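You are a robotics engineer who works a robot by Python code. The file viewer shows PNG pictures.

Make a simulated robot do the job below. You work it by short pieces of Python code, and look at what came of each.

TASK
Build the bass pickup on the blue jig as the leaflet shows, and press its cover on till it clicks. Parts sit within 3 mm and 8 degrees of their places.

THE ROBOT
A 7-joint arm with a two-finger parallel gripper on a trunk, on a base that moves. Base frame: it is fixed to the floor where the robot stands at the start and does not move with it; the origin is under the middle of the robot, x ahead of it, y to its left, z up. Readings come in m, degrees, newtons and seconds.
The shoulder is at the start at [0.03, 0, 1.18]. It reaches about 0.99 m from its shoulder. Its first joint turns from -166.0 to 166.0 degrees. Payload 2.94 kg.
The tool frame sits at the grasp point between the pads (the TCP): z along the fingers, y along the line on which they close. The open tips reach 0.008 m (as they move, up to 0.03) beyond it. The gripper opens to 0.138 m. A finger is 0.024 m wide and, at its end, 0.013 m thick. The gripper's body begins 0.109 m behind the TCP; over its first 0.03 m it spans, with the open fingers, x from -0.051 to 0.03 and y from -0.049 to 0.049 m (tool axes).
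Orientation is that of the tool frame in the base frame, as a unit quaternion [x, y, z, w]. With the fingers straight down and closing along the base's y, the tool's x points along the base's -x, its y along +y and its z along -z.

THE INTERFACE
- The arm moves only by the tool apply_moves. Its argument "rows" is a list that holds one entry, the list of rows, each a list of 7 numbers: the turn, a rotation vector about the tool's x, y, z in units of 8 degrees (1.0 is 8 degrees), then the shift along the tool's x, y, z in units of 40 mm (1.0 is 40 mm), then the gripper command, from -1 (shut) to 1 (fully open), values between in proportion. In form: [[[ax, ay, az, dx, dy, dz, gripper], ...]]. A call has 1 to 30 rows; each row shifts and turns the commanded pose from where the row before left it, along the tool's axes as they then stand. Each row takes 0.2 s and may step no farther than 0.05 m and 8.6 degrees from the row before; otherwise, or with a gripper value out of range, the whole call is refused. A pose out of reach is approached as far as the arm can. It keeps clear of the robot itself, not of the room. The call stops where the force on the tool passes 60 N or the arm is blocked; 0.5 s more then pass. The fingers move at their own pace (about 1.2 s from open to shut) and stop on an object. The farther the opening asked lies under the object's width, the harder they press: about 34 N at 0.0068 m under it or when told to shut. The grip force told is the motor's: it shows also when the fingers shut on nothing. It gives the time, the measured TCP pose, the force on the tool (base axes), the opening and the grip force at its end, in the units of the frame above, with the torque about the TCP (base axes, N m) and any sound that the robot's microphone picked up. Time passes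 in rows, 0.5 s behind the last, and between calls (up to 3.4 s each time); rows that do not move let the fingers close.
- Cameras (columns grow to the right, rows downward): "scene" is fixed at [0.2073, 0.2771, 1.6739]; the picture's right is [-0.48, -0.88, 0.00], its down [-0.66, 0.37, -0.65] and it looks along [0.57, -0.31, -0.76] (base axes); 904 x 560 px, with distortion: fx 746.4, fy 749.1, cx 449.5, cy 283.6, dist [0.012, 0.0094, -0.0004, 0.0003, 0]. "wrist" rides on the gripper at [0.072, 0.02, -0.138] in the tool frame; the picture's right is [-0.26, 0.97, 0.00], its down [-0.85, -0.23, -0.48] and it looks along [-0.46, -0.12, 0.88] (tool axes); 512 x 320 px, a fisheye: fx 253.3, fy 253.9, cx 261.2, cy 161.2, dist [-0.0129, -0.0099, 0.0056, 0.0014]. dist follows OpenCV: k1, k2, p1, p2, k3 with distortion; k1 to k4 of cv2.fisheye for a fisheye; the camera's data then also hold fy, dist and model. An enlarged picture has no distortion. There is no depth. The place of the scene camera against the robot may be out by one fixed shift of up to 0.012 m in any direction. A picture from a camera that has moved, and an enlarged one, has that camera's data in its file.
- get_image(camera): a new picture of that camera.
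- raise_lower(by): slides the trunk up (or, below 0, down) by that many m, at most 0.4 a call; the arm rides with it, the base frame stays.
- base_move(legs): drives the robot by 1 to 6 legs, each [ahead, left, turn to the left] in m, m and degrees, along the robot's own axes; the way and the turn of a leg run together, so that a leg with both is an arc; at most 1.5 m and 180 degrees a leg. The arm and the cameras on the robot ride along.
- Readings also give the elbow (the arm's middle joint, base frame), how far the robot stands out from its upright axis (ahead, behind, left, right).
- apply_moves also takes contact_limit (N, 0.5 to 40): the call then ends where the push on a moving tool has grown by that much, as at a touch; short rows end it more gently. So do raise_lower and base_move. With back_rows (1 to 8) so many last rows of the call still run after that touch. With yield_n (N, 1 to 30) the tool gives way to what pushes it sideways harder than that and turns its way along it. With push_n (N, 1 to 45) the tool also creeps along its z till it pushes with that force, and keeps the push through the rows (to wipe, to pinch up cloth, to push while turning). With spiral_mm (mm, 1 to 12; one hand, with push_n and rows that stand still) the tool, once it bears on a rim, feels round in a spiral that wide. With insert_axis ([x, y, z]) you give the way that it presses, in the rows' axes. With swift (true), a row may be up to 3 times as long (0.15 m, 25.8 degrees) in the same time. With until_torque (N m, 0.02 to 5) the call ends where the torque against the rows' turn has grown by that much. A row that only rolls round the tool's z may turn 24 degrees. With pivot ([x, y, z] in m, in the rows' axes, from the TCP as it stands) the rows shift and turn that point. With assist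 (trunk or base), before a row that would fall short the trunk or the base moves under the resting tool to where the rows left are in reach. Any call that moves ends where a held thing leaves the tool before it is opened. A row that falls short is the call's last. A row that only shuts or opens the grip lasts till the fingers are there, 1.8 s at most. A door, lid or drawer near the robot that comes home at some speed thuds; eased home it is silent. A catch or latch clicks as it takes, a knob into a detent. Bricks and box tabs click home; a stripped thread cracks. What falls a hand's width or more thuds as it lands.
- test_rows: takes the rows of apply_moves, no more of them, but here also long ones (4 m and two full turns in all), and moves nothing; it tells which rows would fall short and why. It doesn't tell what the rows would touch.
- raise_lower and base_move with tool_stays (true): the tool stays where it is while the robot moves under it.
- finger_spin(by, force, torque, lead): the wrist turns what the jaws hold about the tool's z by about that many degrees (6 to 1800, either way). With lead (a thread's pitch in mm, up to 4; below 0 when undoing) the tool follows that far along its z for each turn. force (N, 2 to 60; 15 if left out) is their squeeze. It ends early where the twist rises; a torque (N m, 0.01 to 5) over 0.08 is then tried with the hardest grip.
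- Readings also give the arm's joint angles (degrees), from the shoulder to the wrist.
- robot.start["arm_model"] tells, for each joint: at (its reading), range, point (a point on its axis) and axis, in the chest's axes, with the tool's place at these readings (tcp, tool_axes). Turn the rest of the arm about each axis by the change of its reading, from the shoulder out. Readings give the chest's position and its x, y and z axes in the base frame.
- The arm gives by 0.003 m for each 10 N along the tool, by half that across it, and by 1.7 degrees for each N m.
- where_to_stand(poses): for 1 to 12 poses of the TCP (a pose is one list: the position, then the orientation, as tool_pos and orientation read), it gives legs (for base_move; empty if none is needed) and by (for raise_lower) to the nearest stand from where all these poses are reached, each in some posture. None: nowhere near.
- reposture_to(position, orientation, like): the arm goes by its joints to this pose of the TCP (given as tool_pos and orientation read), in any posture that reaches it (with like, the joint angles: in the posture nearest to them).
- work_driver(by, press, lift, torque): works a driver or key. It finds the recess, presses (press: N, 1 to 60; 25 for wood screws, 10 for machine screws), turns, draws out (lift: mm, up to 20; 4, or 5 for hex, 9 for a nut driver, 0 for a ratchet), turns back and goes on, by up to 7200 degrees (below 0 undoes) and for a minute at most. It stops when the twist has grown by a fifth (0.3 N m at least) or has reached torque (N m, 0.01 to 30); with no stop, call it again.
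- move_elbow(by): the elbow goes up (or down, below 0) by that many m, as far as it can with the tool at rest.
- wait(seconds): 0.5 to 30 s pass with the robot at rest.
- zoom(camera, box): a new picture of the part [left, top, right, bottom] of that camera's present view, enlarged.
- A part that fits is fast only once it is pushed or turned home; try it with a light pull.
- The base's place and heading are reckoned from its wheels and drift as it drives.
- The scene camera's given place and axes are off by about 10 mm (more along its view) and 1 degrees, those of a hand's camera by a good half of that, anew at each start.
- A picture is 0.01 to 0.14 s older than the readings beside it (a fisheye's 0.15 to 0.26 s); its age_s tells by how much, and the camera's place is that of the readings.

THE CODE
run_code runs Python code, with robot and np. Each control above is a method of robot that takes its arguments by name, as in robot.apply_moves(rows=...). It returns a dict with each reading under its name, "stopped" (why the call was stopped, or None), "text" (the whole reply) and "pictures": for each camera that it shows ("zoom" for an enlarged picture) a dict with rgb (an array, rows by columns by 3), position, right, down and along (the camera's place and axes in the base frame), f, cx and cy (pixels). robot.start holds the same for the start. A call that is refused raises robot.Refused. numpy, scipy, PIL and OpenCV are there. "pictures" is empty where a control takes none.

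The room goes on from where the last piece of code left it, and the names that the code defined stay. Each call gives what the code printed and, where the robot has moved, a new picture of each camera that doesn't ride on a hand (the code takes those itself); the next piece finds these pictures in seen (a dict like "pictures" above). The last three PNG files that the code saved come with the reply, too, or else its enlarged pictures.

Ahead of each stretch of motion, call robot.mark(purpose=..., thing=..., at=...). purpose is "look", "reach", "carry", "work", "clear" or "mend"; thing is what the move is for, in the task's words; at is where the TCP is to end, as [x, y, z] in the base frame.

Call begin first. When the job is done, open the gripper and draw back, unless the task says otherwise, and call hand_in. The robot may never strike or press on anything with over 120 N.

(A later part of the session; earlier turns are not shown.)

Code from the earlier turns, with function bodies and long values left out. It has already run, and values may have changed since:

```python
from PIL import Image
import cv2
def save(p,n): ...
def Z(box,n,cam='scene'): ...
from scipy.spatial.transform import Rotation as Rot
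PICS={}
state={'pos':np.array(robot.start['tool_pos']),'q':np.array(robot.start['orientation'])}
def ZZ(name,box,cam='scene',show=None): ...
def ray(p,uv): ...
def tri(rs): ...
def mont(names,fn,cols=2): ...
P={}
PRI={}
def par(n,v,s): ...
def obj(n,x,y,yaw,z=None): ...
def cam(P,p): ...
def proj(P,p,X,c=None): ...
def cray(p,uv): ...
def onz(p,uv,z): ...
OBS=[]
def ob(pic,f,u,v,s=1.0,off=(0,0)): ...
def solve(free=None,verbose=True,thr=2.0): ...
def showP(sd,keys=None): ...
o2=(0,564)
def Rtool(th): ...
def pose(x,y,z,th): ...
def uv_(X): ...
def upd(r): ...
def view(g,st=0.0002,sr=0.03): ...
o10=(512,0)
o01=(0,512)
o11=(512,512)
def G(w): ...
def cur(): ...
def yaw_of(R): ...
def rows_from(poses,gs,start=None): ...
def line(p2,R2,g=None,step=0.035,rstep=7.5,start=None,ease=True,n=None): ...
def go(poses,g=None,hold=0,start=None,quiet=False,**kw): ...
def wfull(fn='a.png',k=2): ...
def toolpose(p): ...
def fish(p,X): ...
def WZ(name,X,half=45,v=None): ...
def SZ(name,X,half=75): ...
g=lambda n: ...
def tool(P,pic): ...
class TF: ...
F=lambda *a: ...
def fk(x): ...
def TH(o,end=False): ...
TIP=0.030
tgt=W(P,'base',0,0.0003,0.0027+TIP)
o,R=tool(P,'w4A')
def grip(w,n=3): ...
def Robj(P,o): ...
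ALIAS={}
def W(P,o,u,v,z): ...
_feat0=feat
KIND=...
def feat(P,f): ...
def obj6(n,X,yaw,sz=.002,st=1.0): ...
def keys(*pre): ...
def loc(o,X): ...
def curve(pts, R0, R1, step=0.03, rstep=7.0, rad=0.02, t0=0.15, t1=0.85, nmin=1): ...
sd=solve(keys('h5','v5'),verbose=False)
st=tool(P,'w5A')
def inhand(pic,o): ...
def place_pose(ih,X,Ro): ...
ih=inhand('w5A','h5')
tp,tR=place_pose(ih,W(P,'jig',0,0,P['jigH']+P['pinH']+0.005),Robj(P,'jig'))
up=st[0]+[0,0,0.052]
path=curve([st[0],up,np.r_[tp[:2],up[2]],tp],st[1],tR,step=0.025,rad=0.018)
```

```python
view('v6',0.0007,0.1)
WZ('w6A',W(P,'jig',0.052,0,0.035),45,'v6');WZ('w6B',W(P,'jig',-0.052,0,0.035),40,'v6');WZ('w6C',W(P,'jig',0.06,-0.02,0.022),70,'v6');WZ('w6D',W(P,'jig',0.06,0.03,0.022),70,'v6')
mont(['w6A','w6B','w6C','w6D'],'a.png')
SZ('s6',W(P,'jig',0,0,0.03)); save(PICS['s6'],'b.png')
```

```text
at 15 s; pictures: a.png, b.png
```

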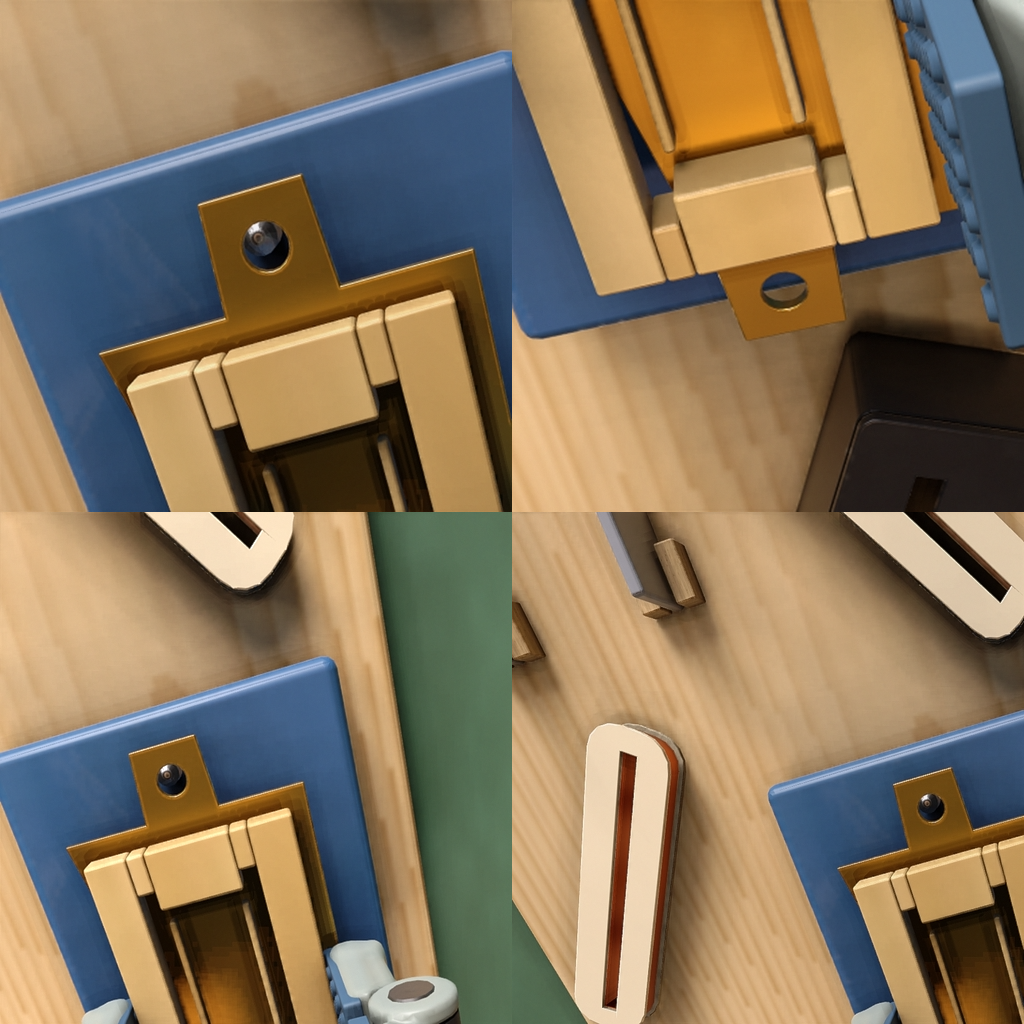

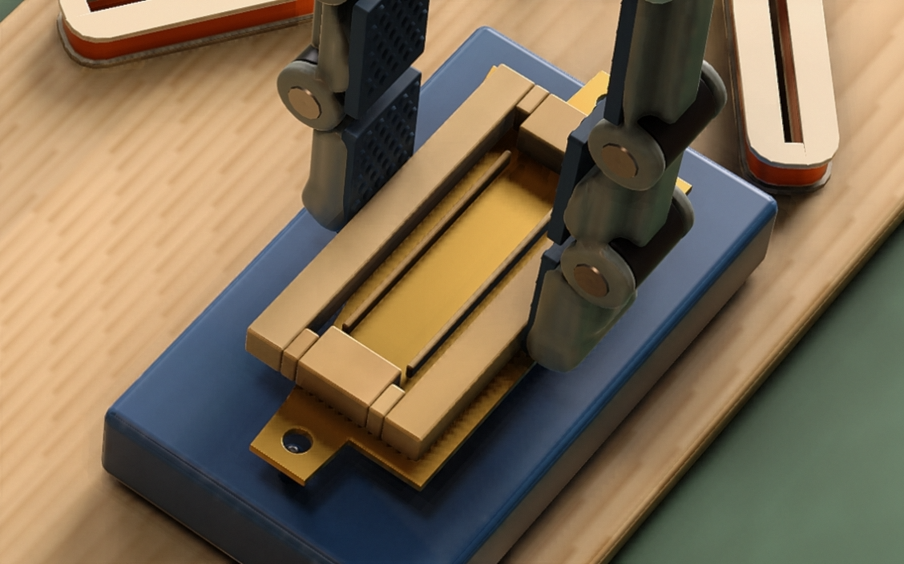

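```python
obj6('h6',W(P,'jig',0,0,0.037),P['jig_a'])
for f,u,v in [(('hole',1),265,246),(('tab',1,1),198,204),(('tab',1,-1),302,174),(('pl',1,1),99,353),(('pl',1,-1),472,249),(('eb',1,1),250,451),(('eb',1,-1),379,415)]: ob('w6A',('@','h6')+f,u,v,1.5)
for f,u,v in [(('hole',-1),785,291),(('tab',-1,1),746,341),(('tab',-1,-1),846,321),(('fr',-1,1),598,296),(('fr',-1,-1),940,224)]: ob('w6B',('@','h6')+f,u,v,1.5,o10)
for f,u,v in [(('hole',-1),297,441),(('tab',-1,1),250,446),(('tab',-1,-1),302,482),(('pl',1,-1),692,187),(('pl',-1,-1),421,487),(('fr',1,1),503,65),(('fr',-1,1),247,329),(('tab',1,1),603,70)]: ob('s6',('@','h6')+f,u,v)
ob('w6A',('pin',1),259,239,1.5)
for f,u,v in [((-1,-1),616,1006),((-1,1),602,1010),((1,-1),637,756),((1,1),620,752)]: ob('w6D',('c1',)+f,u,v,1,o11)
ob('w6D',('c2',-1,1),1003,601,1.5,o11);ob('w6D',('c2',-1,-1),1011,586,2,o11);ob('w6D',('bl2',-1,0,1),638,594,2,o11)
ob('w6C',('jigc',1,-1),335,654,3,o01);ob('w6D',('jigc',1,1),766,788,3,o11)
sd=solve(); showP(sd,keys('h6','v6','jig','wc')+['zb','pinD','tip52'])
for s_ in(1,-1): print(loc('jig',feat(P,('@','h6','hole',s_)))*1000)
st=tool(P,'w6A'); print(st[0],state['pos']); ih=inhand('w6A','h6'); print(ih[0]*1000,ih[1].as_rotvec(degrees=True))
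```

```text
rms 1.065647151126057
   w0B ('tab', 1, 1) [ 2. -0.]
   w0B ('tab', 1, -1) [0.6 3.2]
   w0B ('fr', 1, 1) [ 2.2 -0.8]
   w1D ('bl1', -1, 0, 1) [-0.9  3.4]
   w4A ('fr', 1, -1) [0.8 3.8]
   w6D ('c1', -1, -1) [-0.4  5.8]
   w6D ('c1', -1, 1) [ 0.1 -2.2]
wc_tx=-4.74(0.60)  wc_rx=-0.04(0.08)  wc_ty=1.77(0.58)  wc_ry=-0.08(0.07)  wc_tz=4.79(1.22)  wc_rz=-0.23(0.15)  jig_x=648.07(0.56)  jig_y=-88.67(0.56)  jig_a=-68.39(0.17)  v6_tx=-0.20(0.44)  v6_rx=-0.00(0.09)  v6_ty=0.47(0.43)  v6_ry=-0.05(0.09)  v6_tz=-0.64(0.47)  v6_rz=-0.01(0.07)  h6_x=646.61(0.56)  h6_y=-88.35(0.57)  h6_z=36.05(0.32)  h6_a=-68.44(0.16)  h6_p=-3.17(2.63)  h6_q=-0.99(5.55)  zb=868.50(1.36)  pinD=113.96(0.25)  tip52=29.73(1.13)
[56.1356 -1.2863 37.5292]
[-57.8277  -1.1875  37.1682]
[ 0.6475 -0.0902  0.9366] [ 0.6483 -0.09    0.9373]
[-2.1773  0.0304 32.0411] [-179.9      -0.3848   -0.2049]
at 15 s; pictures: none, as the robot has not moved
```

```python
def descend(pic,held,X,Ro,first=0.0015,over=0.001,n=3,lim=4,hold=2,**kw):
    st=tool(P,pic); ih=inhand(pic,held); tp,tR=place_pose(ih,X,Ro); tp=tp-[0,0,over]
    mid=np.r_[tp[:2],st[0][2]-first]
    print('move mm',(tp-st[0])*1000,(tR*st[1].inv()).as_rotvec(degrees=True))
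    path=[(mid,tR)]+line(tp,tR,start=(mid,tR),n=n)
    return go(path,start=st,hold=hold,contact_limit=lim,**kw)
r=descend('w6A','h6',W(P,'jig',0,0,P['jigH']),Robj(P,'jig'))
```

```text
move mm [  1.4706  -0.4322 -14.8234] [0.1897 0.0139 0.0497]
t 16.7 stop: stopped in row 6: the force on the tool changed by as much as was asked; the commanded pose now lies on the row's line, as far along as the tool got pos [ 0.6496 -0.0905  0.925 ] err mm [0.6672 0.0932 3.2202] rot err [ 0.16 -0.04 -0.09] F [-0.4, 0.4, -0.1] M [0.01, 0.01, 0.01] w 0.0438 19.4
    ['mean force: [-0.34, -0.72, 3.57]', "joints allow a turn about the tool's z of: [310.0, -130.0]", "stopped in row 6: the force on the tool changed by as much as was asked; the commanded pose now lies on the row's line, as far along as the tool got"]
at 17 s; pictures: scene
```

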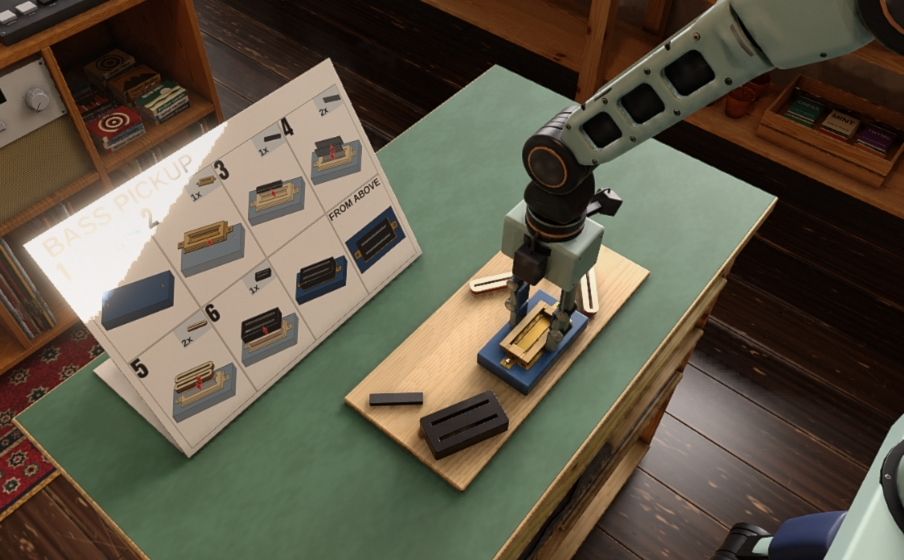

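```python
view('v7',0.0007,0.1)
WZ('w7A',W(P,'jig',0.052,0,0.025),45,'v7');WZ('w7B',W(P,'jig',-0.052,0,0.025),40,'v7')
mont(['w7A','w7B'],'a.png')
SZ('s7',W(P,'jig',0,0,0.03)); save(PICS['s7'],'b.png')
```

```text
at 17 s; pictures: a.png, b.png
```

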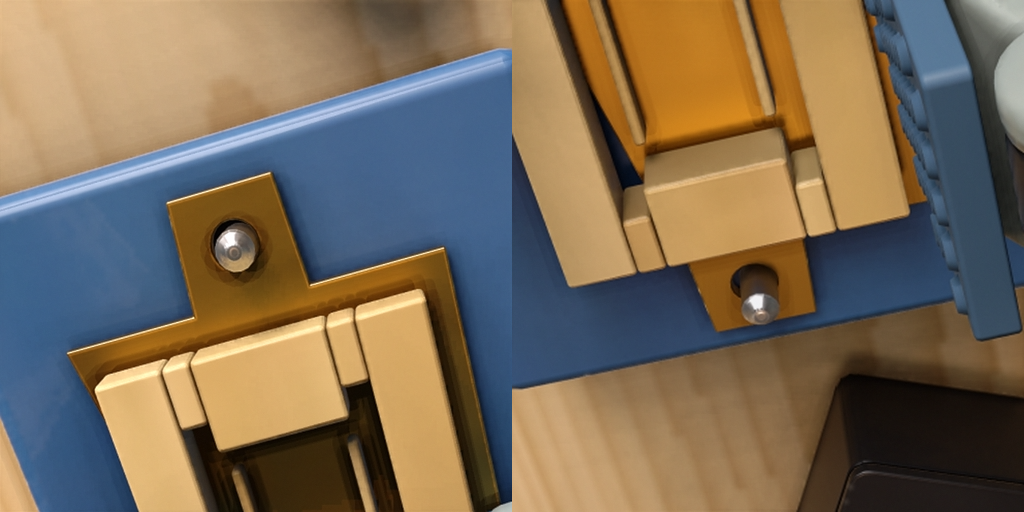

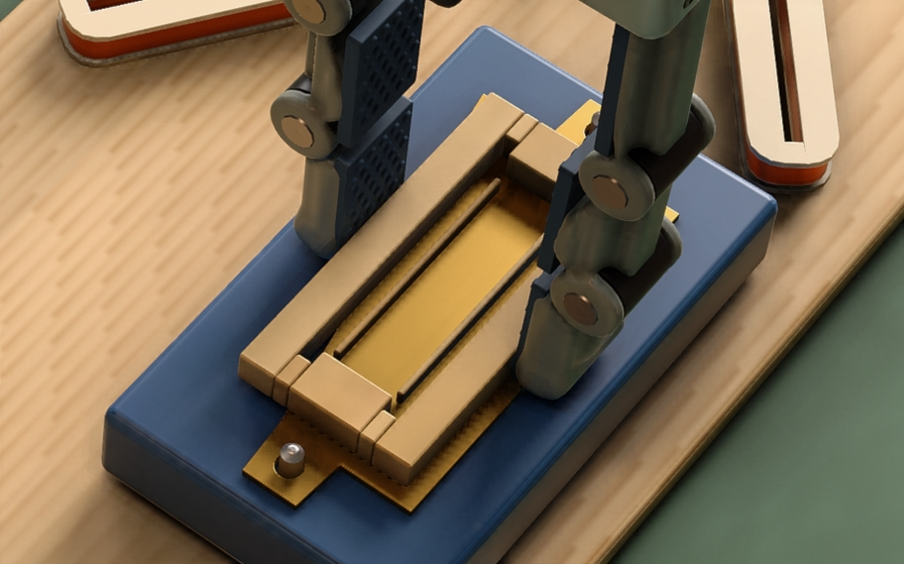

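```python
OBS[:]=[o for o in OBS if not(o[0]=='w6D' and o[1] in[('c1',-1,-1),('c1',-1,1)])]
obj6('h7',W(P,'jig',0,0,0.0225),P['jig_a'])
for f,u,v in [(('tab',1,1),167,202),(('tab',1,-1),271,172),(('pl',1,1),67,352),(('pl',1,-1),443,247),(('eb',1,1),219,452),(('eb',1,-1),349,415)]: ob('w7A',('@','h7')+f,u,v,1.5)
for f,u,v in [(('tab',-1,1),717,332),(('tab',-1,-1),817,312),(('fr',-1,1),569,287),(('fr',-1,-1),910,215)]: ob('w7B',('@','h7')+f,u,v,1.5,o10)
for f,u,v in [(('tab',-1,1),243,472),(('tab',-1,-1),295,505),(('pl',1,-1),680,214),(('pl',-1,-1),411,511),(('fr',1,1),492,93),(('fr',-1,1),239,357),(('tab',1,1),591,98)]: ob('s7',('@','h7')+f,u,v)
ob('w7A',('pin',1),232,252,1.5);ob('w7B',('pin',-1),761,314,1.5,o10);ob('s7',('pin',-1),292,450)
sd=solve(); showP(sd,keys('h7','v7','jig','wc')+['zb','pinD','tip52','jigH','pinH','plT','frH','magH','magW'])
for s_ in(1,-1): print(loc('jig',feat(P,('@','h7','hole',s_)))*1000)
st=tool(P,'w7A'); print(st[0],state['pos']); ih=inhand('w7A','h7'); print(ih[0]*1000,ih[1].as_rotvec(degrees=True))
```

```text
rms 1.0208338476232774
   w0B ('tab', 1, -1) [0.6 3.3]
   w0B ('fr', 1, 1) [ 2.2 -0.9]
   sC ('jigc', -1, -1) [-6.   0.2]
   w1D ('bl1', -1, 0, 1) [-0.8  3.4]
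   w4A ('fr', 1, -1) [0.8 3.6]
wc_tx=-4.88(0.62)  wc_rx=-0.05(0.08)  wc_ty=1.69(0.58)  wc_ry=-0.10(0.07)  wc_tz=4.86(1.21)  wc_rz=-0.28(0.15)  jig_x=648.33(0.55)  jig_y=-88.47(0.56)  jig_a=-68.30(0.16)  v7_tx=-1.47(0.48)  v7_rx=-0.05(0.09)  v7_ty=-0.06(0.40)  v7_ry=0.07(0.10)  v7_tz=-0.83(0.44)  v7_rz=-0.06(0.08)  h7_x=648.70(0.56)  h7_y=-88.41(0.56)  h7_z=23.84(0.27)  h7_a=-68.30(0.17)  h7_p=-0.32(2.68)  h7_q=-5.41(5.72)  zb=868.81(1.35)  pinD=113.89(0.25)  tip52=29.64(1.13)  jigH=22.19(0.54)  pinH=9.74(0.39)  plT=1.34(0.36)  frH=9.07(0.37)  magH=7.36(0.39)  magW=13.30(0.25)
[57.034   0.3709 25.1953]
[-56.8574   0.3675  25.1586]
[ 0.6496 -0.0905  0.9248] [ 0.6496 -0.0905  0.925 ]
[-2.2314  0.051  32.1481] [179.6649   0.2387  -0.0671]
at 17 s; pictures: none, as the robot has not moved
```

```python
robot.mark(purpose='clear',thing='baseplate',at=[float(x) for x in st[0]+[0,0,0.03]])
st=tool(P,'w7A')
r=go([(st[0],st[1]),(st[0]+[0,0,0.008],st[1]),(st[0]+[0,0,0.022],st[1])],G(0.052),start=st)
tg=W(P,'mag',0,0,P['magH']+0.010+TIP); R=Rtool(TH('mag'))
s0=(st[0]+[0,0,0.022],st[1])
path=curve([s0[0],s0[0]+[0,0.01,0.015],np.r_[tg[:2]-[0,0.02],s0[0][2]+0.005],tg],s0[1],R,step=0.035,rad=0.03,t0=0.05,t1=0.9)
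robot.mark(purpose='reach',thing='magnet',at=[float(x) for x in tg-[0,0,0.013]])
r=go(path,[G(0.052)]+[G(0.021)]*(len(path)-1),start=s0,hold=3)
```

```text
t 17.9 stop: None pos [ 0.6495 -0.0903  0.9465] err mm [-0.0707  0.184  -0.2958] rot err [-0.03  0.01 -0.09] F [0.3, -0.8, 0.3] M [-0.02, 0.03, 0.04] w 0.052 0.1
    ["joints allow a turn about the tool's z of: [310.0, -130.0]"]
t 20.8 stop: None pos [0.6605 0.1053 0.9154] err mm [ 1.6983  1.0309 -0.7716] rot err [-0.22  0.13 -0.16] F [-0.1, -0.7, -0.1] M [0.02, -0.03, 0.0] w 0.0211 0.1
    ['mean force: [0.43, 0.35, -0.45]', "joints allow a turn about the tool's z of: [230.0, -180.0]"]
at 21 s; pictures: scene
```

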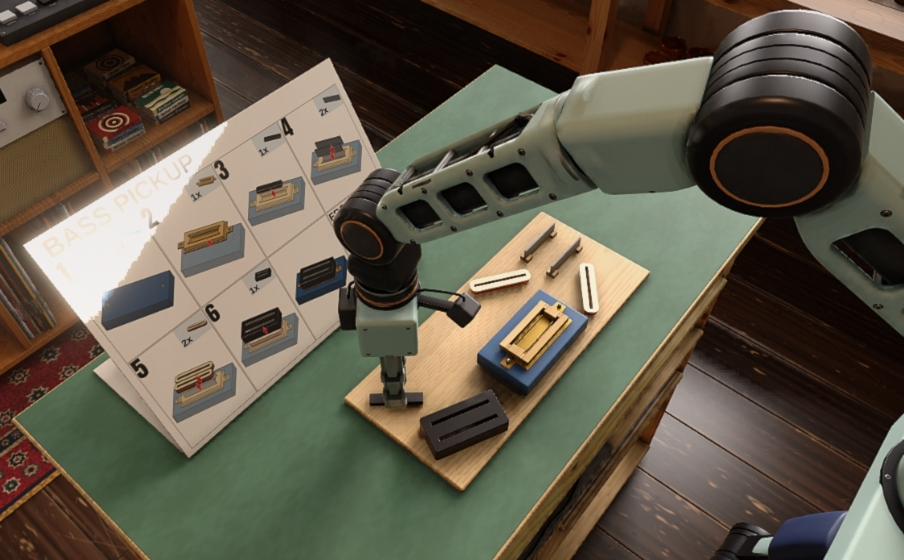

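```python
view('v8',0.0007,0.1)
tp,tR=cur()
WZ('w8A',W(P,'mag',0.02,0,0.005),45,'v8');WZ('w8B',W(P,'mag',-0.02,0,0.005),40,'v8');WZ('w8C',tp+tR.apply([0,0,0.025]),40,'v8');WZ('w8D',W(P,'cov',0,0,0.02),80,'v8')
mont(['w8A','w8B','w8C','w8D'],'a.png')
SZ('s8',W(P,'mag',0,0,0.02)); SZ('s8j',W(P,'jig',0,0,0.03)); mont(['s8','s8j'],'b.png',1)
```

```text
at 21 s; pictures: a.png, b.png
```

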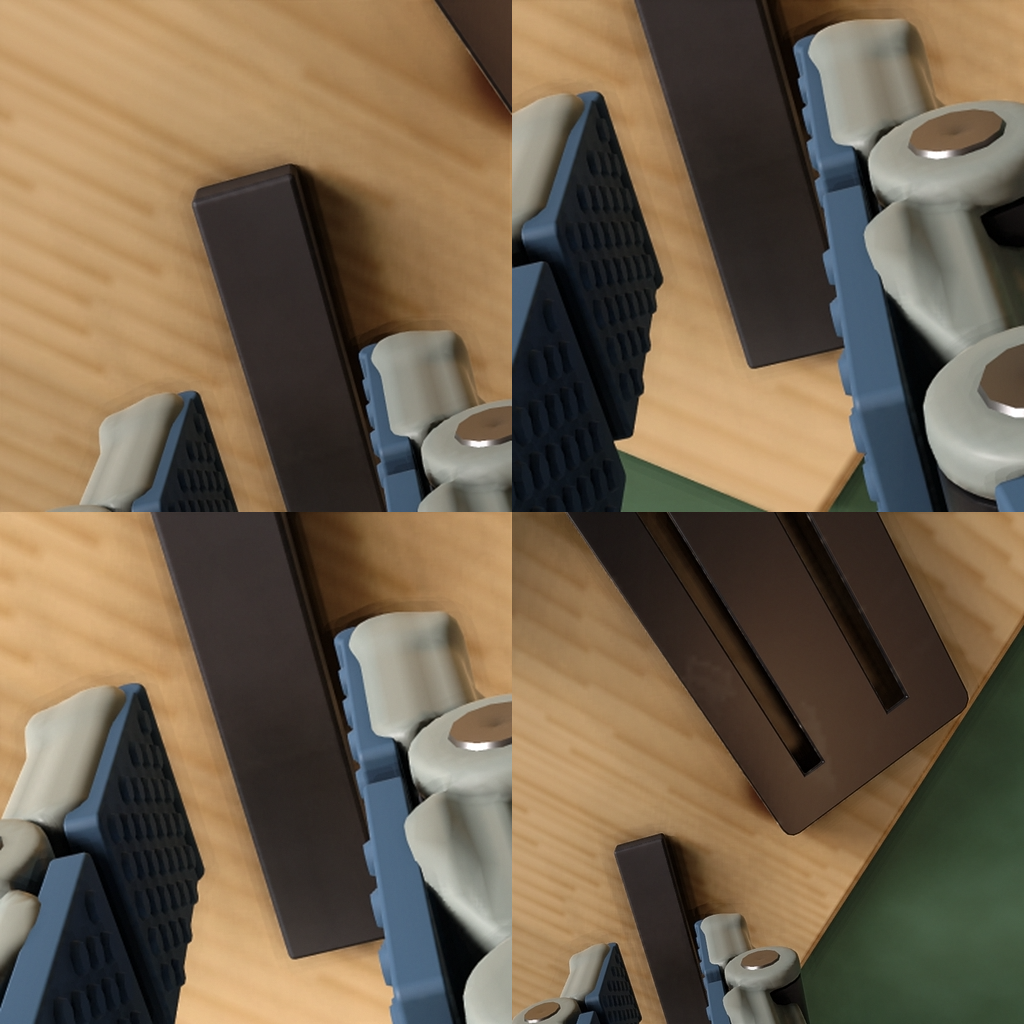

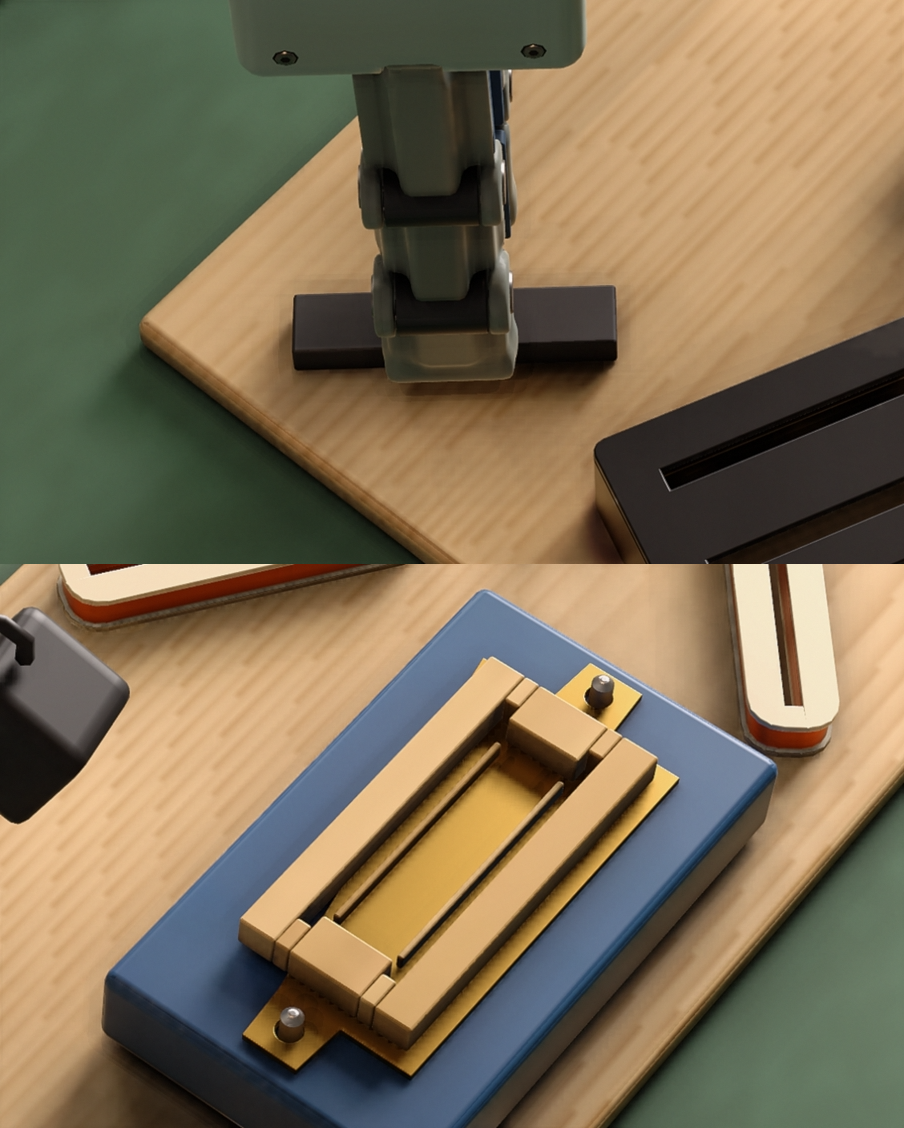

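```python
par('tip21',0.028,0.005)
obj6('bj',W(P,'h7',0,0,0),P['h7_a'],.002,0.01)
for f,u,v in [(('tab',-1,1),243,1036),(('tab',-1,-1),295,1069),(('pl',1,-1),679,778),(('pl',-1,-1),411,1075),(('fr',1,1),492,657),(('fr',-1,1),239,921),(('tab',1,1),591,662),(('tab',1,-1),642,695),(('fr',1,-1),658,759)]: ob('s8j',('@','bj')+f,u,v,1,o2)
PRI['bj_z']=(P['h7_z'],0.0001)
ob('s8j',('pin',1),603,680,1,o2)
ob('w8A',('mag',1,1,1),192,202,2);ob('w8A',('mag',1,-1,1),290,174,2.5);ob('w8A',('mag',1,-1,0),297,164,2.5);ob('w8A',('mag',1,1,0),195,189,2.5);ob('w8B',('mag',-1,1,1),749,370,1.5,o10)
ob('w8C',F('w8C',1,-1,.0211,'tip21'),142,682,2,o01);ob('w8C',F('w8C',-1,-1,.0211,'tip21'),205,873,2,o01);ob('w8C',F('w8C',1,1,.0211,'tip21'),333,634,2,o01)
ob('w8D',('slot',-1,1,1),806,776,1.5,o11);ob('w8D',('slot',-1,1,-1),824,763,1.5,o11);ob('w8D',('slot',-1,-1,-1),889,713,1.5,o11);ob('w8D',('slot',-1,-1,1),908,698,1.5,o11)
sd=solve(); showP(sd,keys('bj','v8','mag','wc')+['zb','tip21','tip52','magH','magW','magL','fty','ftx','covH'])
for sx,sy in[(1,1),(1,-1),(-1,1),(-1,-1)]: print(loc('mag',TF('w8C',sx,sy,.0211,'tip21')(P))*1000)
st=tool(P,'w8A'); print(st[0],state['pos'])
```

```text
rms 1.0267421441153861
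   w0B ('tab', 1, -1) [0.6 3.3]
   w0B ('fr', 1, 1) [ 2.1 -0.9]
   sC ('jigc', -1, -1) [-6.   0.2]
   w1D ('bl1', -1, 0, 1) [-0.8  3.4]
   w4A ('fr', 1, -1) [0.8 3.5]
wc_tx=-4.76(0.56)  wc_rx=-0.06(0.08)  wc_ty=1.45(0.54)  wc_ry=-0.12(0.07)  wc_tz=4.86(1.19)  wc_rz=-0.29(0.13)  mag_x=658.96(0.56)  mag_y=104.58(0.55)  mag_a=-116.48(0.20)  v8_tx=0.11(0.51)  v8_rx=-0.04(0.10)  v8_ty=-0.85(0.53)  v8_ry=-0.02(0.09)  v8_tz=0.16(0.51)  v8_rz=0.04(0.09)  bj_x=648.86(0.52)  bj_y=-88.16(0.54)  bj_z=23.84(0.10)  bj_a=-68.28(0.15)  bj_p=-0.00(0.17)  bj_q=-0.00(0.17)  zb=868.74(1.32)  tip21=28.83(1.13)  tip52=29.66(1.10)  magH=7.28(0.37)  magW=13.43(0.20)  magL=65.58(0.22)  fty=0.30(0.11)  ftx=12.03(0.09)  covH=21.54(0.46)
[ 11.7223 -10.1329  18.5669]
[11.7086 11.5701 18.5206]
[-12.3416 -10.1483  18.4479]
[-12.3553  11.5548  18.4016]
[0.6599 0.1046 0.9161] [0.6605 0.1053 0.9154]
at 21 s; pictures: none, as the robot has not moved
```

```python
def tipw(w): return 0.0299-2.2*(w-0.042)**2
st=tool(P,'w8A'); R=Rtool(TH('mag'))
tg=W(P,'mag',0,0,0.0042+tipw(0.0134))
path=line(tg,R,start=st,n=3)
r=go(path,start=st,hold=1)
r=grip(0.0095,3)
```

```text
t 21.8 stop: None pos [0.6603 0.1037 0.8992] err mm [ 1.3432 -0.8752 -1.8426] rot err [ 0.22 -0.13  0.08] F [-0.3, 0.2, -0.2] M [0.01, 0.0, -0.01] w 0.0211 0.1
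    ["joints allow a turn about the tool's z of: [230.0, -180.0]"]
t 23.0 None pos [0.6603, 0.1037, 0.8992] [-0.527, 0.85, 0.001, 0.002] F [0.36, 0.08, -0.03] M [-0.02, 0.03, 0.0] w 0.0142 20.0
at 23 s; pictures: scene
```

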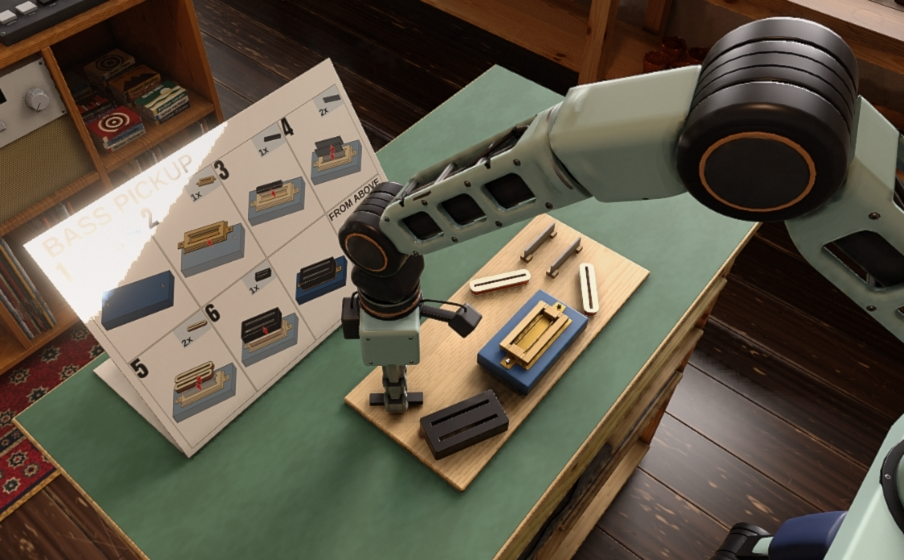

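```python
view('v9',0.0007,0.1)
tp,tR=cur()
WZ('w9A',W(P,'mag',0.02,0,0.005),45,'v9');WZ('w9B',W(P,'mag',-0.02,0,0.005),40,'v9');WZ('w9C',tp+tR.apply([0.005,0,0.025]),40,'v9');WZ('w9D',W(P,'cov',0,0,0.02),80,'v9')
mont(['w9A','w9B','w9C','w9D'],'a.png')
SZ('s9',W(P,'mag',0,0,0.02)); save(PICS['s9'],'b.png')
```

```text
at 23 s; pictures: a.png, b.png
```

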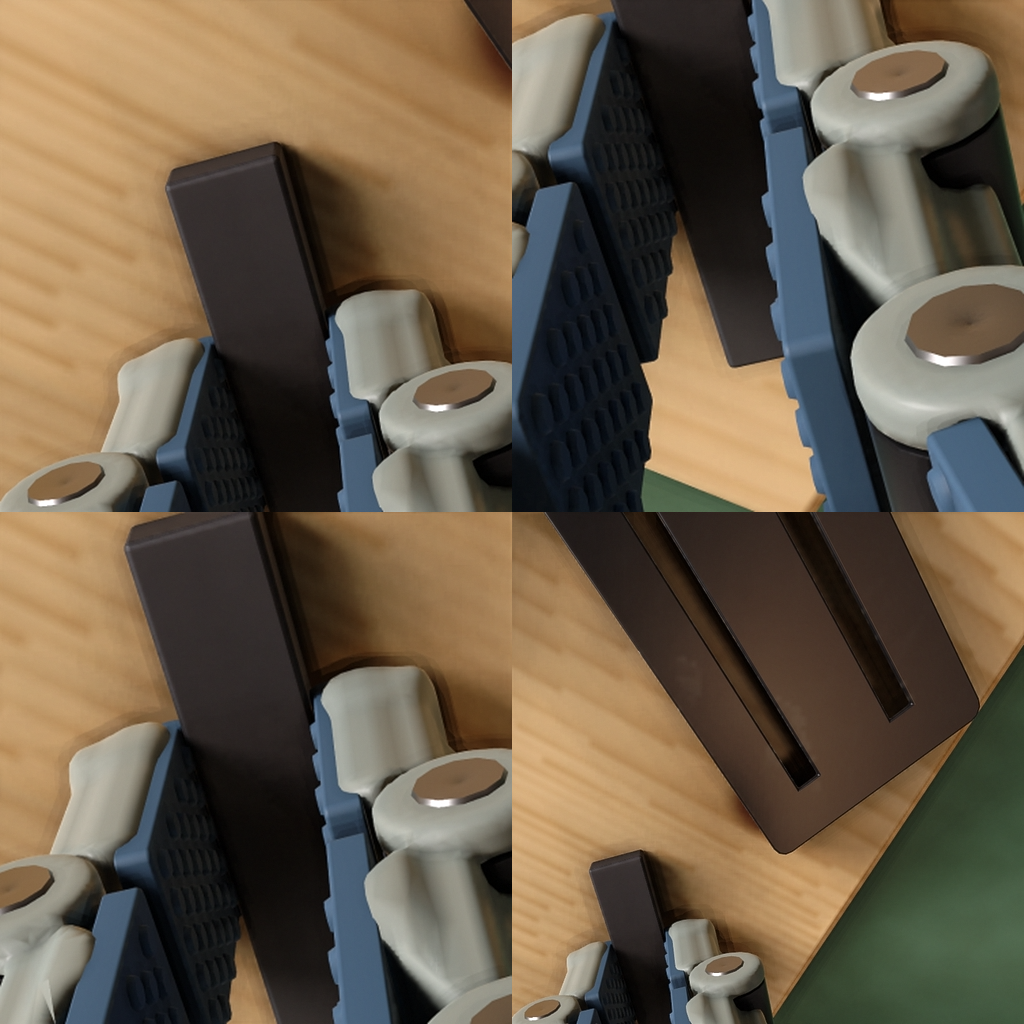

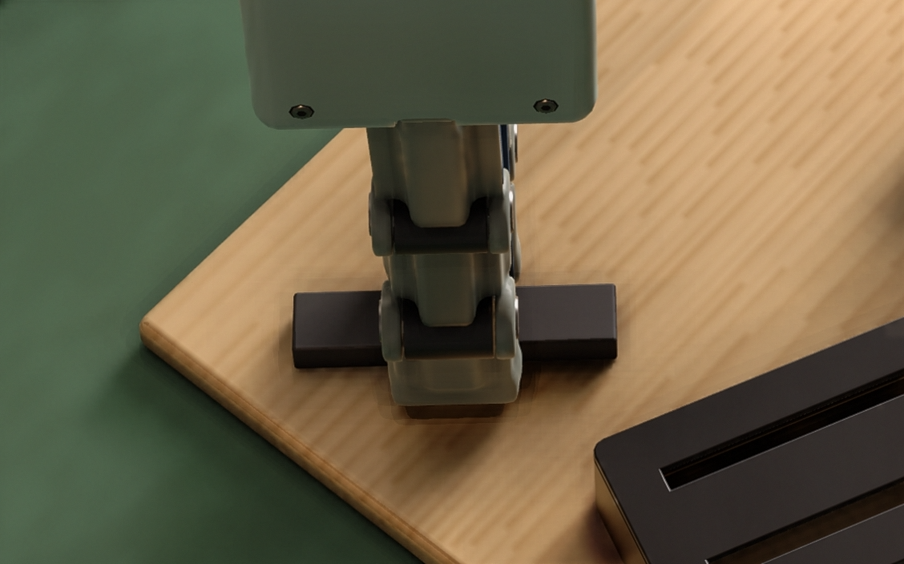

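```python
par('tip14',tipw(0.014),0.002)
obj6('h9',W(P,'mag',0,0,0),P['mag_a'],1e-5,1e-3)
H=lambda n,*f:('@',n)+f
ob('w9A',H('h9','mag',1,1,1),165,183,2);ob('w9A',H('h9','mag',1,-1,1),276,153,2.5);ob('w9A',H('h9','mag',1,-1,0),284,141,2.5);ob('w9A',H('h9','mag',1,1,0),170,169,2.5);ob('w9B',H('h9','mag',-1,1,1),729,368,1.5,o10)
for f,u,v in [((-1,1,1),294,293),((1,1,1),616,283),((1,-1,1),617,339),((-1,-1,1),293,349),((-1,-1,0),294,368),((1,-1,0),617,358)]: ob('s9',H('h9','mag',*f),u,v,1.5)
ob('w9C',F('w9C',1,-1,.0142,'tip14'),181,719,3,o01);ob('w9C',F('w9C',1,1,.0142,'tip14'),312,699,3,o01)
ob('w9D',('slot',-1,1,1),799,791,1.5,o11);ob('w9D',('slot',-1,1,-1),820,776,1.5,o11);ob('w9D',('slot',-1,-1,-1),893,722,1.5,o11);ob('w9D',('slot',-1,-1,1),914,706,1.5,o11)
sd=solve(); showP(sd,keys('h9','v9','mag')+['zb','tip21','tip14','magH','magW','magL'])
for sx,sy in[(1,1),(1,-1),(-1,1),(-1,-1)]: print(loc('h9',TF('w9C',sx,sy,.0142,'tip14')(P))*1000)
st=tool(P,'w9A'); print(st[0],state['pos']);ih=inhand('w9A','h9'); print(ih[0]*1000,ih[1].as_rotvec(degrees=True))
```

```text
rms 1.1054286371305835
   w0B ('tab', 1, -1) [0.6 3.3]
   w0B ('fr', 1, 1) [ 2.1 -0.9]
   sC ('jigc', -1, -1) [-6.   0.2]
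   w1D ('bl1', -1, 0, 1) [-0.8  3.4]
   w4A ('fr', 1, -1) [0.8 3.5]
   w9A ('@', 'h9', 'mag', 1, -1, 0) [-5.6 -0.9]
   w9C ('fn', TF('w9C', 1, 1, 0.0142, 'tip14')) [-0.1 -7.9]
mag_x=658.87(0.51)  mag_y=104.43(0.52)  mag_a=-116.47(0.19)  v9_tx=-0.04(0.45)  v9_rx=0.00(0.09)  v9_ty=0.38(0.46)  v9_ry=0.01(0.09)  v9_tz=-0.39(0.47)  v9_rz=0.07(0.09)  h9_x=659.22(0.53)  h9_y=104.09(0.52)  h9_z=0.00(0.01)  h9_a=-116.62(0.21)  h9_p=-0.00(0.02)  h9_q=-0.00(0.02)  zb=868.76(1.21)  tip21=29.00(1.03)  tip14=27.39(1.25)  magH=7.17(0.30)  magW=13.50(0.15)  magL=65.66(0.19)
[11.9014 -7.2966  4.1697]
[11.869   7.4299  4.1536]
[-12.1403  -7.3493   4.3406]
[-12.1727   7.3771   4.3245]
[0.6593 0.104  0.9004] [0.6603 0.1037 0.8992]
[ 0.1657  0.0359 31.6403] [-179.9355   -0.1977    0.6395]
at 23 s; pictures: none, as the robot has not moved
```

```python
OBS[:]=[o for o in OBS if not(o[0]=='w9C')]
def carry(pic,held,X,Ro,lift,thing,step=0.03,rad=0.02,t0=0.2,t1=0.85,drop=0.0):
    st=tool(P,pic); ih=inhand(pic,held); tp,tR=place_pose(ih,X,Ro)
    up=st[0]+[0,0,lift]
    path=curve([st[0],up,np.r_[tp[:2],up[2]],tp],st[1],tR,step=step,rad=rad,t0=t0,t1=t1)
    print(np.array([(p-st[0])*1000 for p,_ in path]).round(0).tolist())
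    robot.mark(purpose='carry',thing=thing,at=[float(x) for x in tp-[0,0,drop]])
    return go(path,start=st,hold=3)
r=carry('w9A','h9',W(P,'bj',0,0,P['frH']+0.003),Robj(P,'bj'),0.052,'magnet',drop=0.007)
```

```text
[[0.0, 0.0, 11.0], [0.0, 0.0, 25.0], [-0.0, -1.0, 41.0], [-1.0, -16.0, 52.0], [-2.0, -36.0, 52.0], [-3.0, -58.0, 52.0], [-4.0, -80.0, 52.0], [-6.0, -102.0, 52.0], [-7.0, -123.0, 52.0], [-8.0, -144.0, 52.0], [-9.0, -163.0, 52.0], [-10.0, -179.0, 52.0], [-10.0, -192.0, 46.0], [-10.0, -192.0, 36.0]]
t 26.5 stop: None pos [ 0.6478 -0.0882  0.9372] err mm [-1.0636  0.0134  1.0882] rot err [-0.64 -0.02 -0.09] F [0.5, -0.4, -1.0] M [0.0, -0.01, -0.02] w 0.0142 20.2
    ['mean force: [-0.12, 0.17, -0.8]', "joints allow a turn about the tool's z of: [310.0, -130.0]"]
at 27 s; pictures: scene
```

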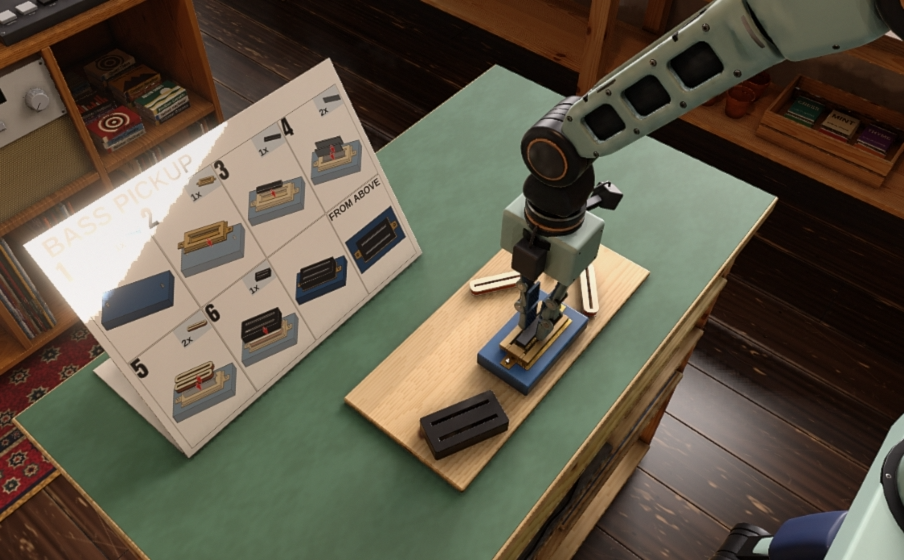

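```python
view('v10',0.0007,0.1)
WZ('w10A',W(P,'bj',0.04,0,0.008),48,'v10');WZ('w10B',W(P,'bj',-0.04,0,0.01),40,'v10')
mont(['w10A','w10B'],'a.png')
SZ('s10',W(P,'jig',0,0,0.03)); save(PICS['s10'],'b.png')
```

```text
at 27 s; pictures: a.png, b.png
```

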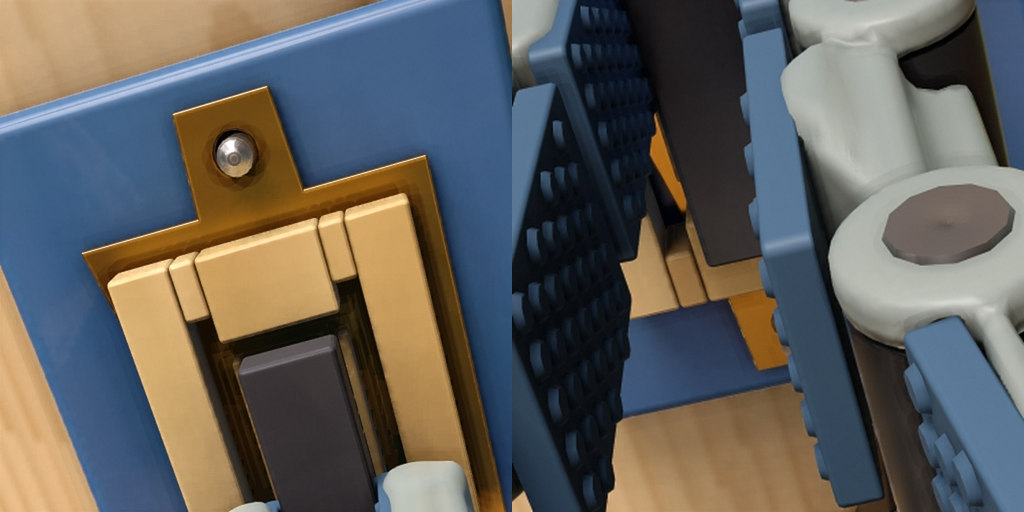

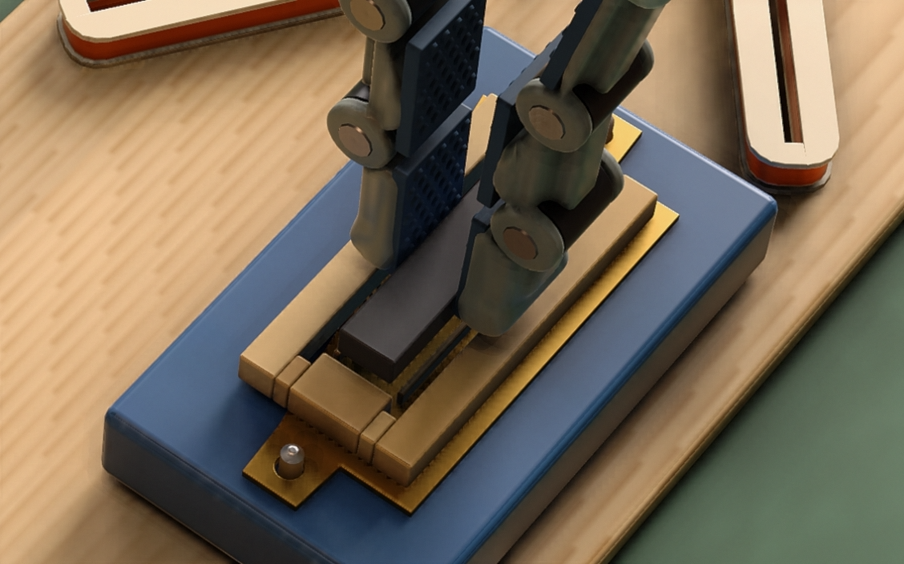

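```python
def crops(items,fn,half=40,k=6,cols=3):
    # items: (pic,(u,v),[3D segments or points])
    T=[]
    for pic,c,segs in items:
        p=PICS[pic]; 
        if len(c)==3: c=proj(P,p,c)
        x0,y0=int(round(c[0]))-half,int(round(c[1]))-half
        M=np.array([[k,0,(-x0+0.5)*k-0.5],[0,k,(-y0+0.5)*k-0.5]],float)
        im=cv2.warpAffine(p['rgb'],M,(2*half*k,2*half*k),flags=cv2.INTER_CUBIC)
        gam=np.log(0.45)/np.log(max(0.03,min(0.8,np.median(im)/255))); im=(255*(im/255.)**min(1,gam)).astype(np.uint8)
        for s in segs:
            q=proj(P,p,np.array(s)); q=(q@M[:,:2].T+M[:,2])
            if q.ndim==1: cv2.drawMarker(im,tuple(int(round(a)) for a in q),(255,0,0),cv2.MARKER_CROSS,12,1)
            else: cv2.polylines(im,[np.round(q*16).astype(np.int32)],False,(0,255,0),1,cv2.LINE_AA,4)
        for t in range(-(-x0//10)*10,x0+2*half,10):
            X=int((t-x0+.5)*k);cv2.line(im,(X,0),(X,6),(255,255,255),1);cv2.putText(im,str(t),(X-12,18),0,0.35,(255,255,255),1)
        for t in range(-(-y0//10)*10,y0+2*half,10):
            Y=int((t-y0+.5)*k);cv2.line(im,(0,Y),(6,Y),(255,255,255),1);cv2.putText(im,str(t),(8,Y+4),0,0.35,(255,255,255),1)
        T.append(im)
    while len(T)%cols: T.append(np.zeros_like(T[0]))
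    Image.fromarray(np.vstack([np.hstack(T[i:i+cols]) for i in range(0,len(T),cols)])).save(fn)
def box(o,L,Wd,z0,z1,v0=0,u0=0):
    c=[(1,1),(1,-1),(-1,-1),(-1,1),(1,1)]
    S=[[W(P,o,u0+a*L/2,v0+b*Wd/2,z) for a,b in c] for z in {z0,z1}]
    if z0!=z1: S+=[[W(P,o,u0+a*L/2,v0+b*Wd/2,z) for z in(z0,z1)] for a,b in c[:4]]
    return S
obj6('h10',W(P,'bj',0,0,0.012),P['bj_a'])
for f,u,v in [(('tab',1,1),173,113),(('tab',1,-1),267,86),(('pl',1,1),82,253),(('pl',1,-1),426,155),(('eb',1,1),221,344),(('eb',1,-1),340,310)]: ob('w10A',H('bj',*f),u,v,1.5)
ob('w10A',('pin',1),233,158,1.5);ob('w10B',H('bj','tab',-1,1),757,370,1.5,o10)
ob('w10A',H('h10','mag',1,1,1),238,374,2);ob('w10A',H('h10','mag',1,-1,1),333,347,2.5);ob('w10A',H('h10','mag',1,-1,0),336,334,2.5);ob('w10A',H('h10','mag',1,1,0),242,359,2.5);ob('w10B',H('h10','mag',-1,1,1),709,267,1.5,o10)
for f,u,v in [((-1,1,1),339,329),((-1,-1,1),394,366),((-1,-1,0),392,383),((-1,1,0),338,347)]: ob('s10',H('h10','mag',*f),u,v,1.5)
sd=solve(); showP(sd,keys('h10','v10','bj')+['magH','magW','magL'])
for s_ in(1,-1): print(loc('bj',W(P,'h10',s_*P['magL']/2,0,0))*1000)
st=tool(P,'w10A'); print(st[0],state['pos']);ih=inhand('w10A','h10'); print(ih[0]*1000,ih[1].as_rotvec(degrees=True))
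mb=box('h10',P['magL'],P['magW'],0,P['magH'])+box('bj',2*P['ebU'],P['ebW'],P['frH'],P['frH'])
crops([('w10A',(285,350),mb),('s10',(365,360),mb),('w10B',(200,250),mb)],'a.png',half=65,k=4)
```

```text
rms 1.0352451440024542
   w0B ('tab', 1, -1) [0.6 3.3]
   w0B ('fr', 1, 1) [ 2.1 -0.9]
   w1D ('bl1', -1, 0, 1) [-0.7  3.4]
   w4A ('fr', 1, -1) [0.9 3.5]
   w9A ('@', 'h9', 'mag', 1, -1, 0) [-5.  -0.8]
bj_x=648.73(0.48)  bj_y=-88.19(0.50)  bj_z=23.83(0.10)  bj_a=-68.32(0.14)  bj_p=-0.00(0.17)  bj_q=-0.00(0.17)  v10_tx=0.07(0.41)  v10_rx=0.00(0.09)  v10_ty=-0.23(0.38)  v10_ry=0.00(0.09)  v10_tz=-0.06(0.41)  v10_rz=0.03(0.08)  h10_x=647.44(0.49)  h10_y=-87.75(0.53)  h10_z=37.27(0.51)  h10_a=-68.28(0.24)  h10_p=-16.39(13.01)  h10_q=3.29(14.65)  magH=6.96(0.26)  magW=13.60(0.13)  magL=65.63(0.17)
[31.9305 -1.0157 13.9799]
[-33.6945  -1.0585  12.9045]
[ 0.6475 -0.0875  0.9373] [ 0.6478 -0.0882  0.9372]
[ 0.156   0.0959 30.8614] [-179.6225   -0.0971    1.3137]
at 27 s; pictures: a.png
```

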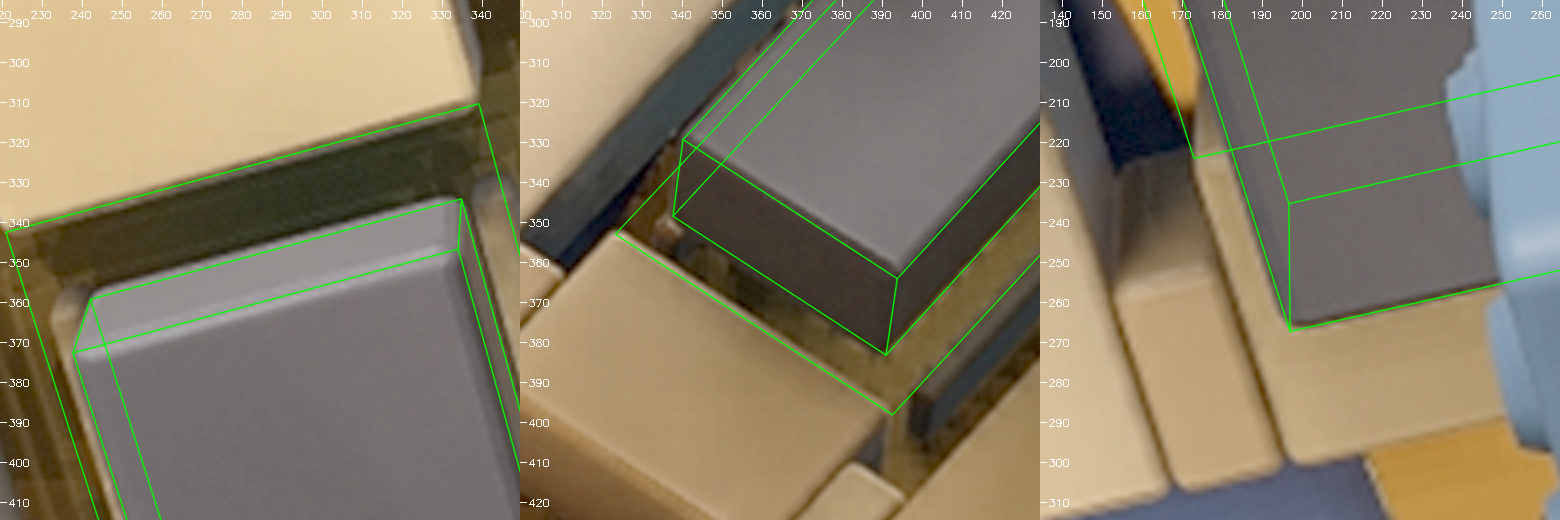

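```python
def tie(new,newpic,old,oldpic,sr=0.25,sz=0.0003):
    ih=inhand(oldpic,old); p,R=tool(P,newpic); e=(R*ih[1]).as_euler('ZYX'); X=p+R.apply(ih[0])
    PRI[new+'_p']=(e[1],np.radians(sr));PRI[new+'_q']=(e[2],np.radians(sr));PRI[new+'_z']=(X[2]-P['zb'],sz)
    print('predicted',X,np.degrees(e))
tie('h10','w10A','h9','w9A')
sd=solve(keys('h10','v10'),verbose=False); showP(sd,keys('h10'))
for s_ in(1,-1): print(loc('bj',W(P,'h10',s_*P['magL']/2,0,0))*1000)
r=descend('w10A','h10',W(P,'bj',0,0,0.0052),Robj(P,'bj'),first=0.001,over=0.0,lim=3,hold=3)
```

```text
predicted [ 0.6475 -0.0878  0.9062] [-68.3533  -0.5074  -0.1214]
h10_x=647.41(0.13)  h10_y=-87.68(0.13)  h10_z=37.06(0.21)  h10_a=-68.23(0.19)  h10_p=-9.85(4.08)  h10_q=-1.82(4.31)
[31.8639 -0.9831 13.5596]
[-33.7667  -1.0866  12.9136]
move mm [ 1.374  -0.8071 -8.0365] [ 0.5624  0.1121 -0.0899]
t 28.0 stop: stopped in row 5: the force on the tool changed by as much as was asked; the commanded pose now lies on the row's line, as far along as the tool got pos [ 0.65   -0.0883  0.9311] err mm [ 1.0813 -0.0032  1.7989] rot err [0.11 0.1  0.17] F [0.9, 0.6, 0.7] M [-0.02, -0.03, 0.03] w 0.0142 19.4
    ["joints allow a turn about the tool's z of: [310.0, -130.0]", "stopped in row 5: the force on the tool changed by as much as was asked; the commanded pose now lies on the row's line, as far along as the tool got"]
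at 28 s; pictures: scene
```

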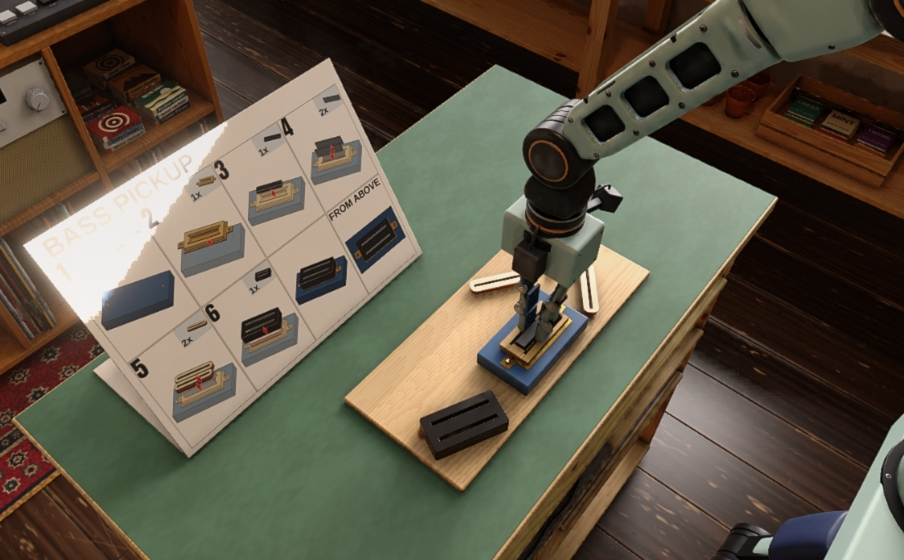

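```python
view('v11',0.0007,0.1)
WZ('w11A',W(P,'bj',0.04,0,0.008),48,'v11');WZ('w11B',W(P,'bj',-0.04,0,0.01),40,'v11')
mont(['w11A','w11B'],'a.png')
SZ('s11',W(P,'jig',0,0,0.03)); save(PICS['s11'],'b.png')
```

```text
at 28 s; pictures: a.png, b.png
```

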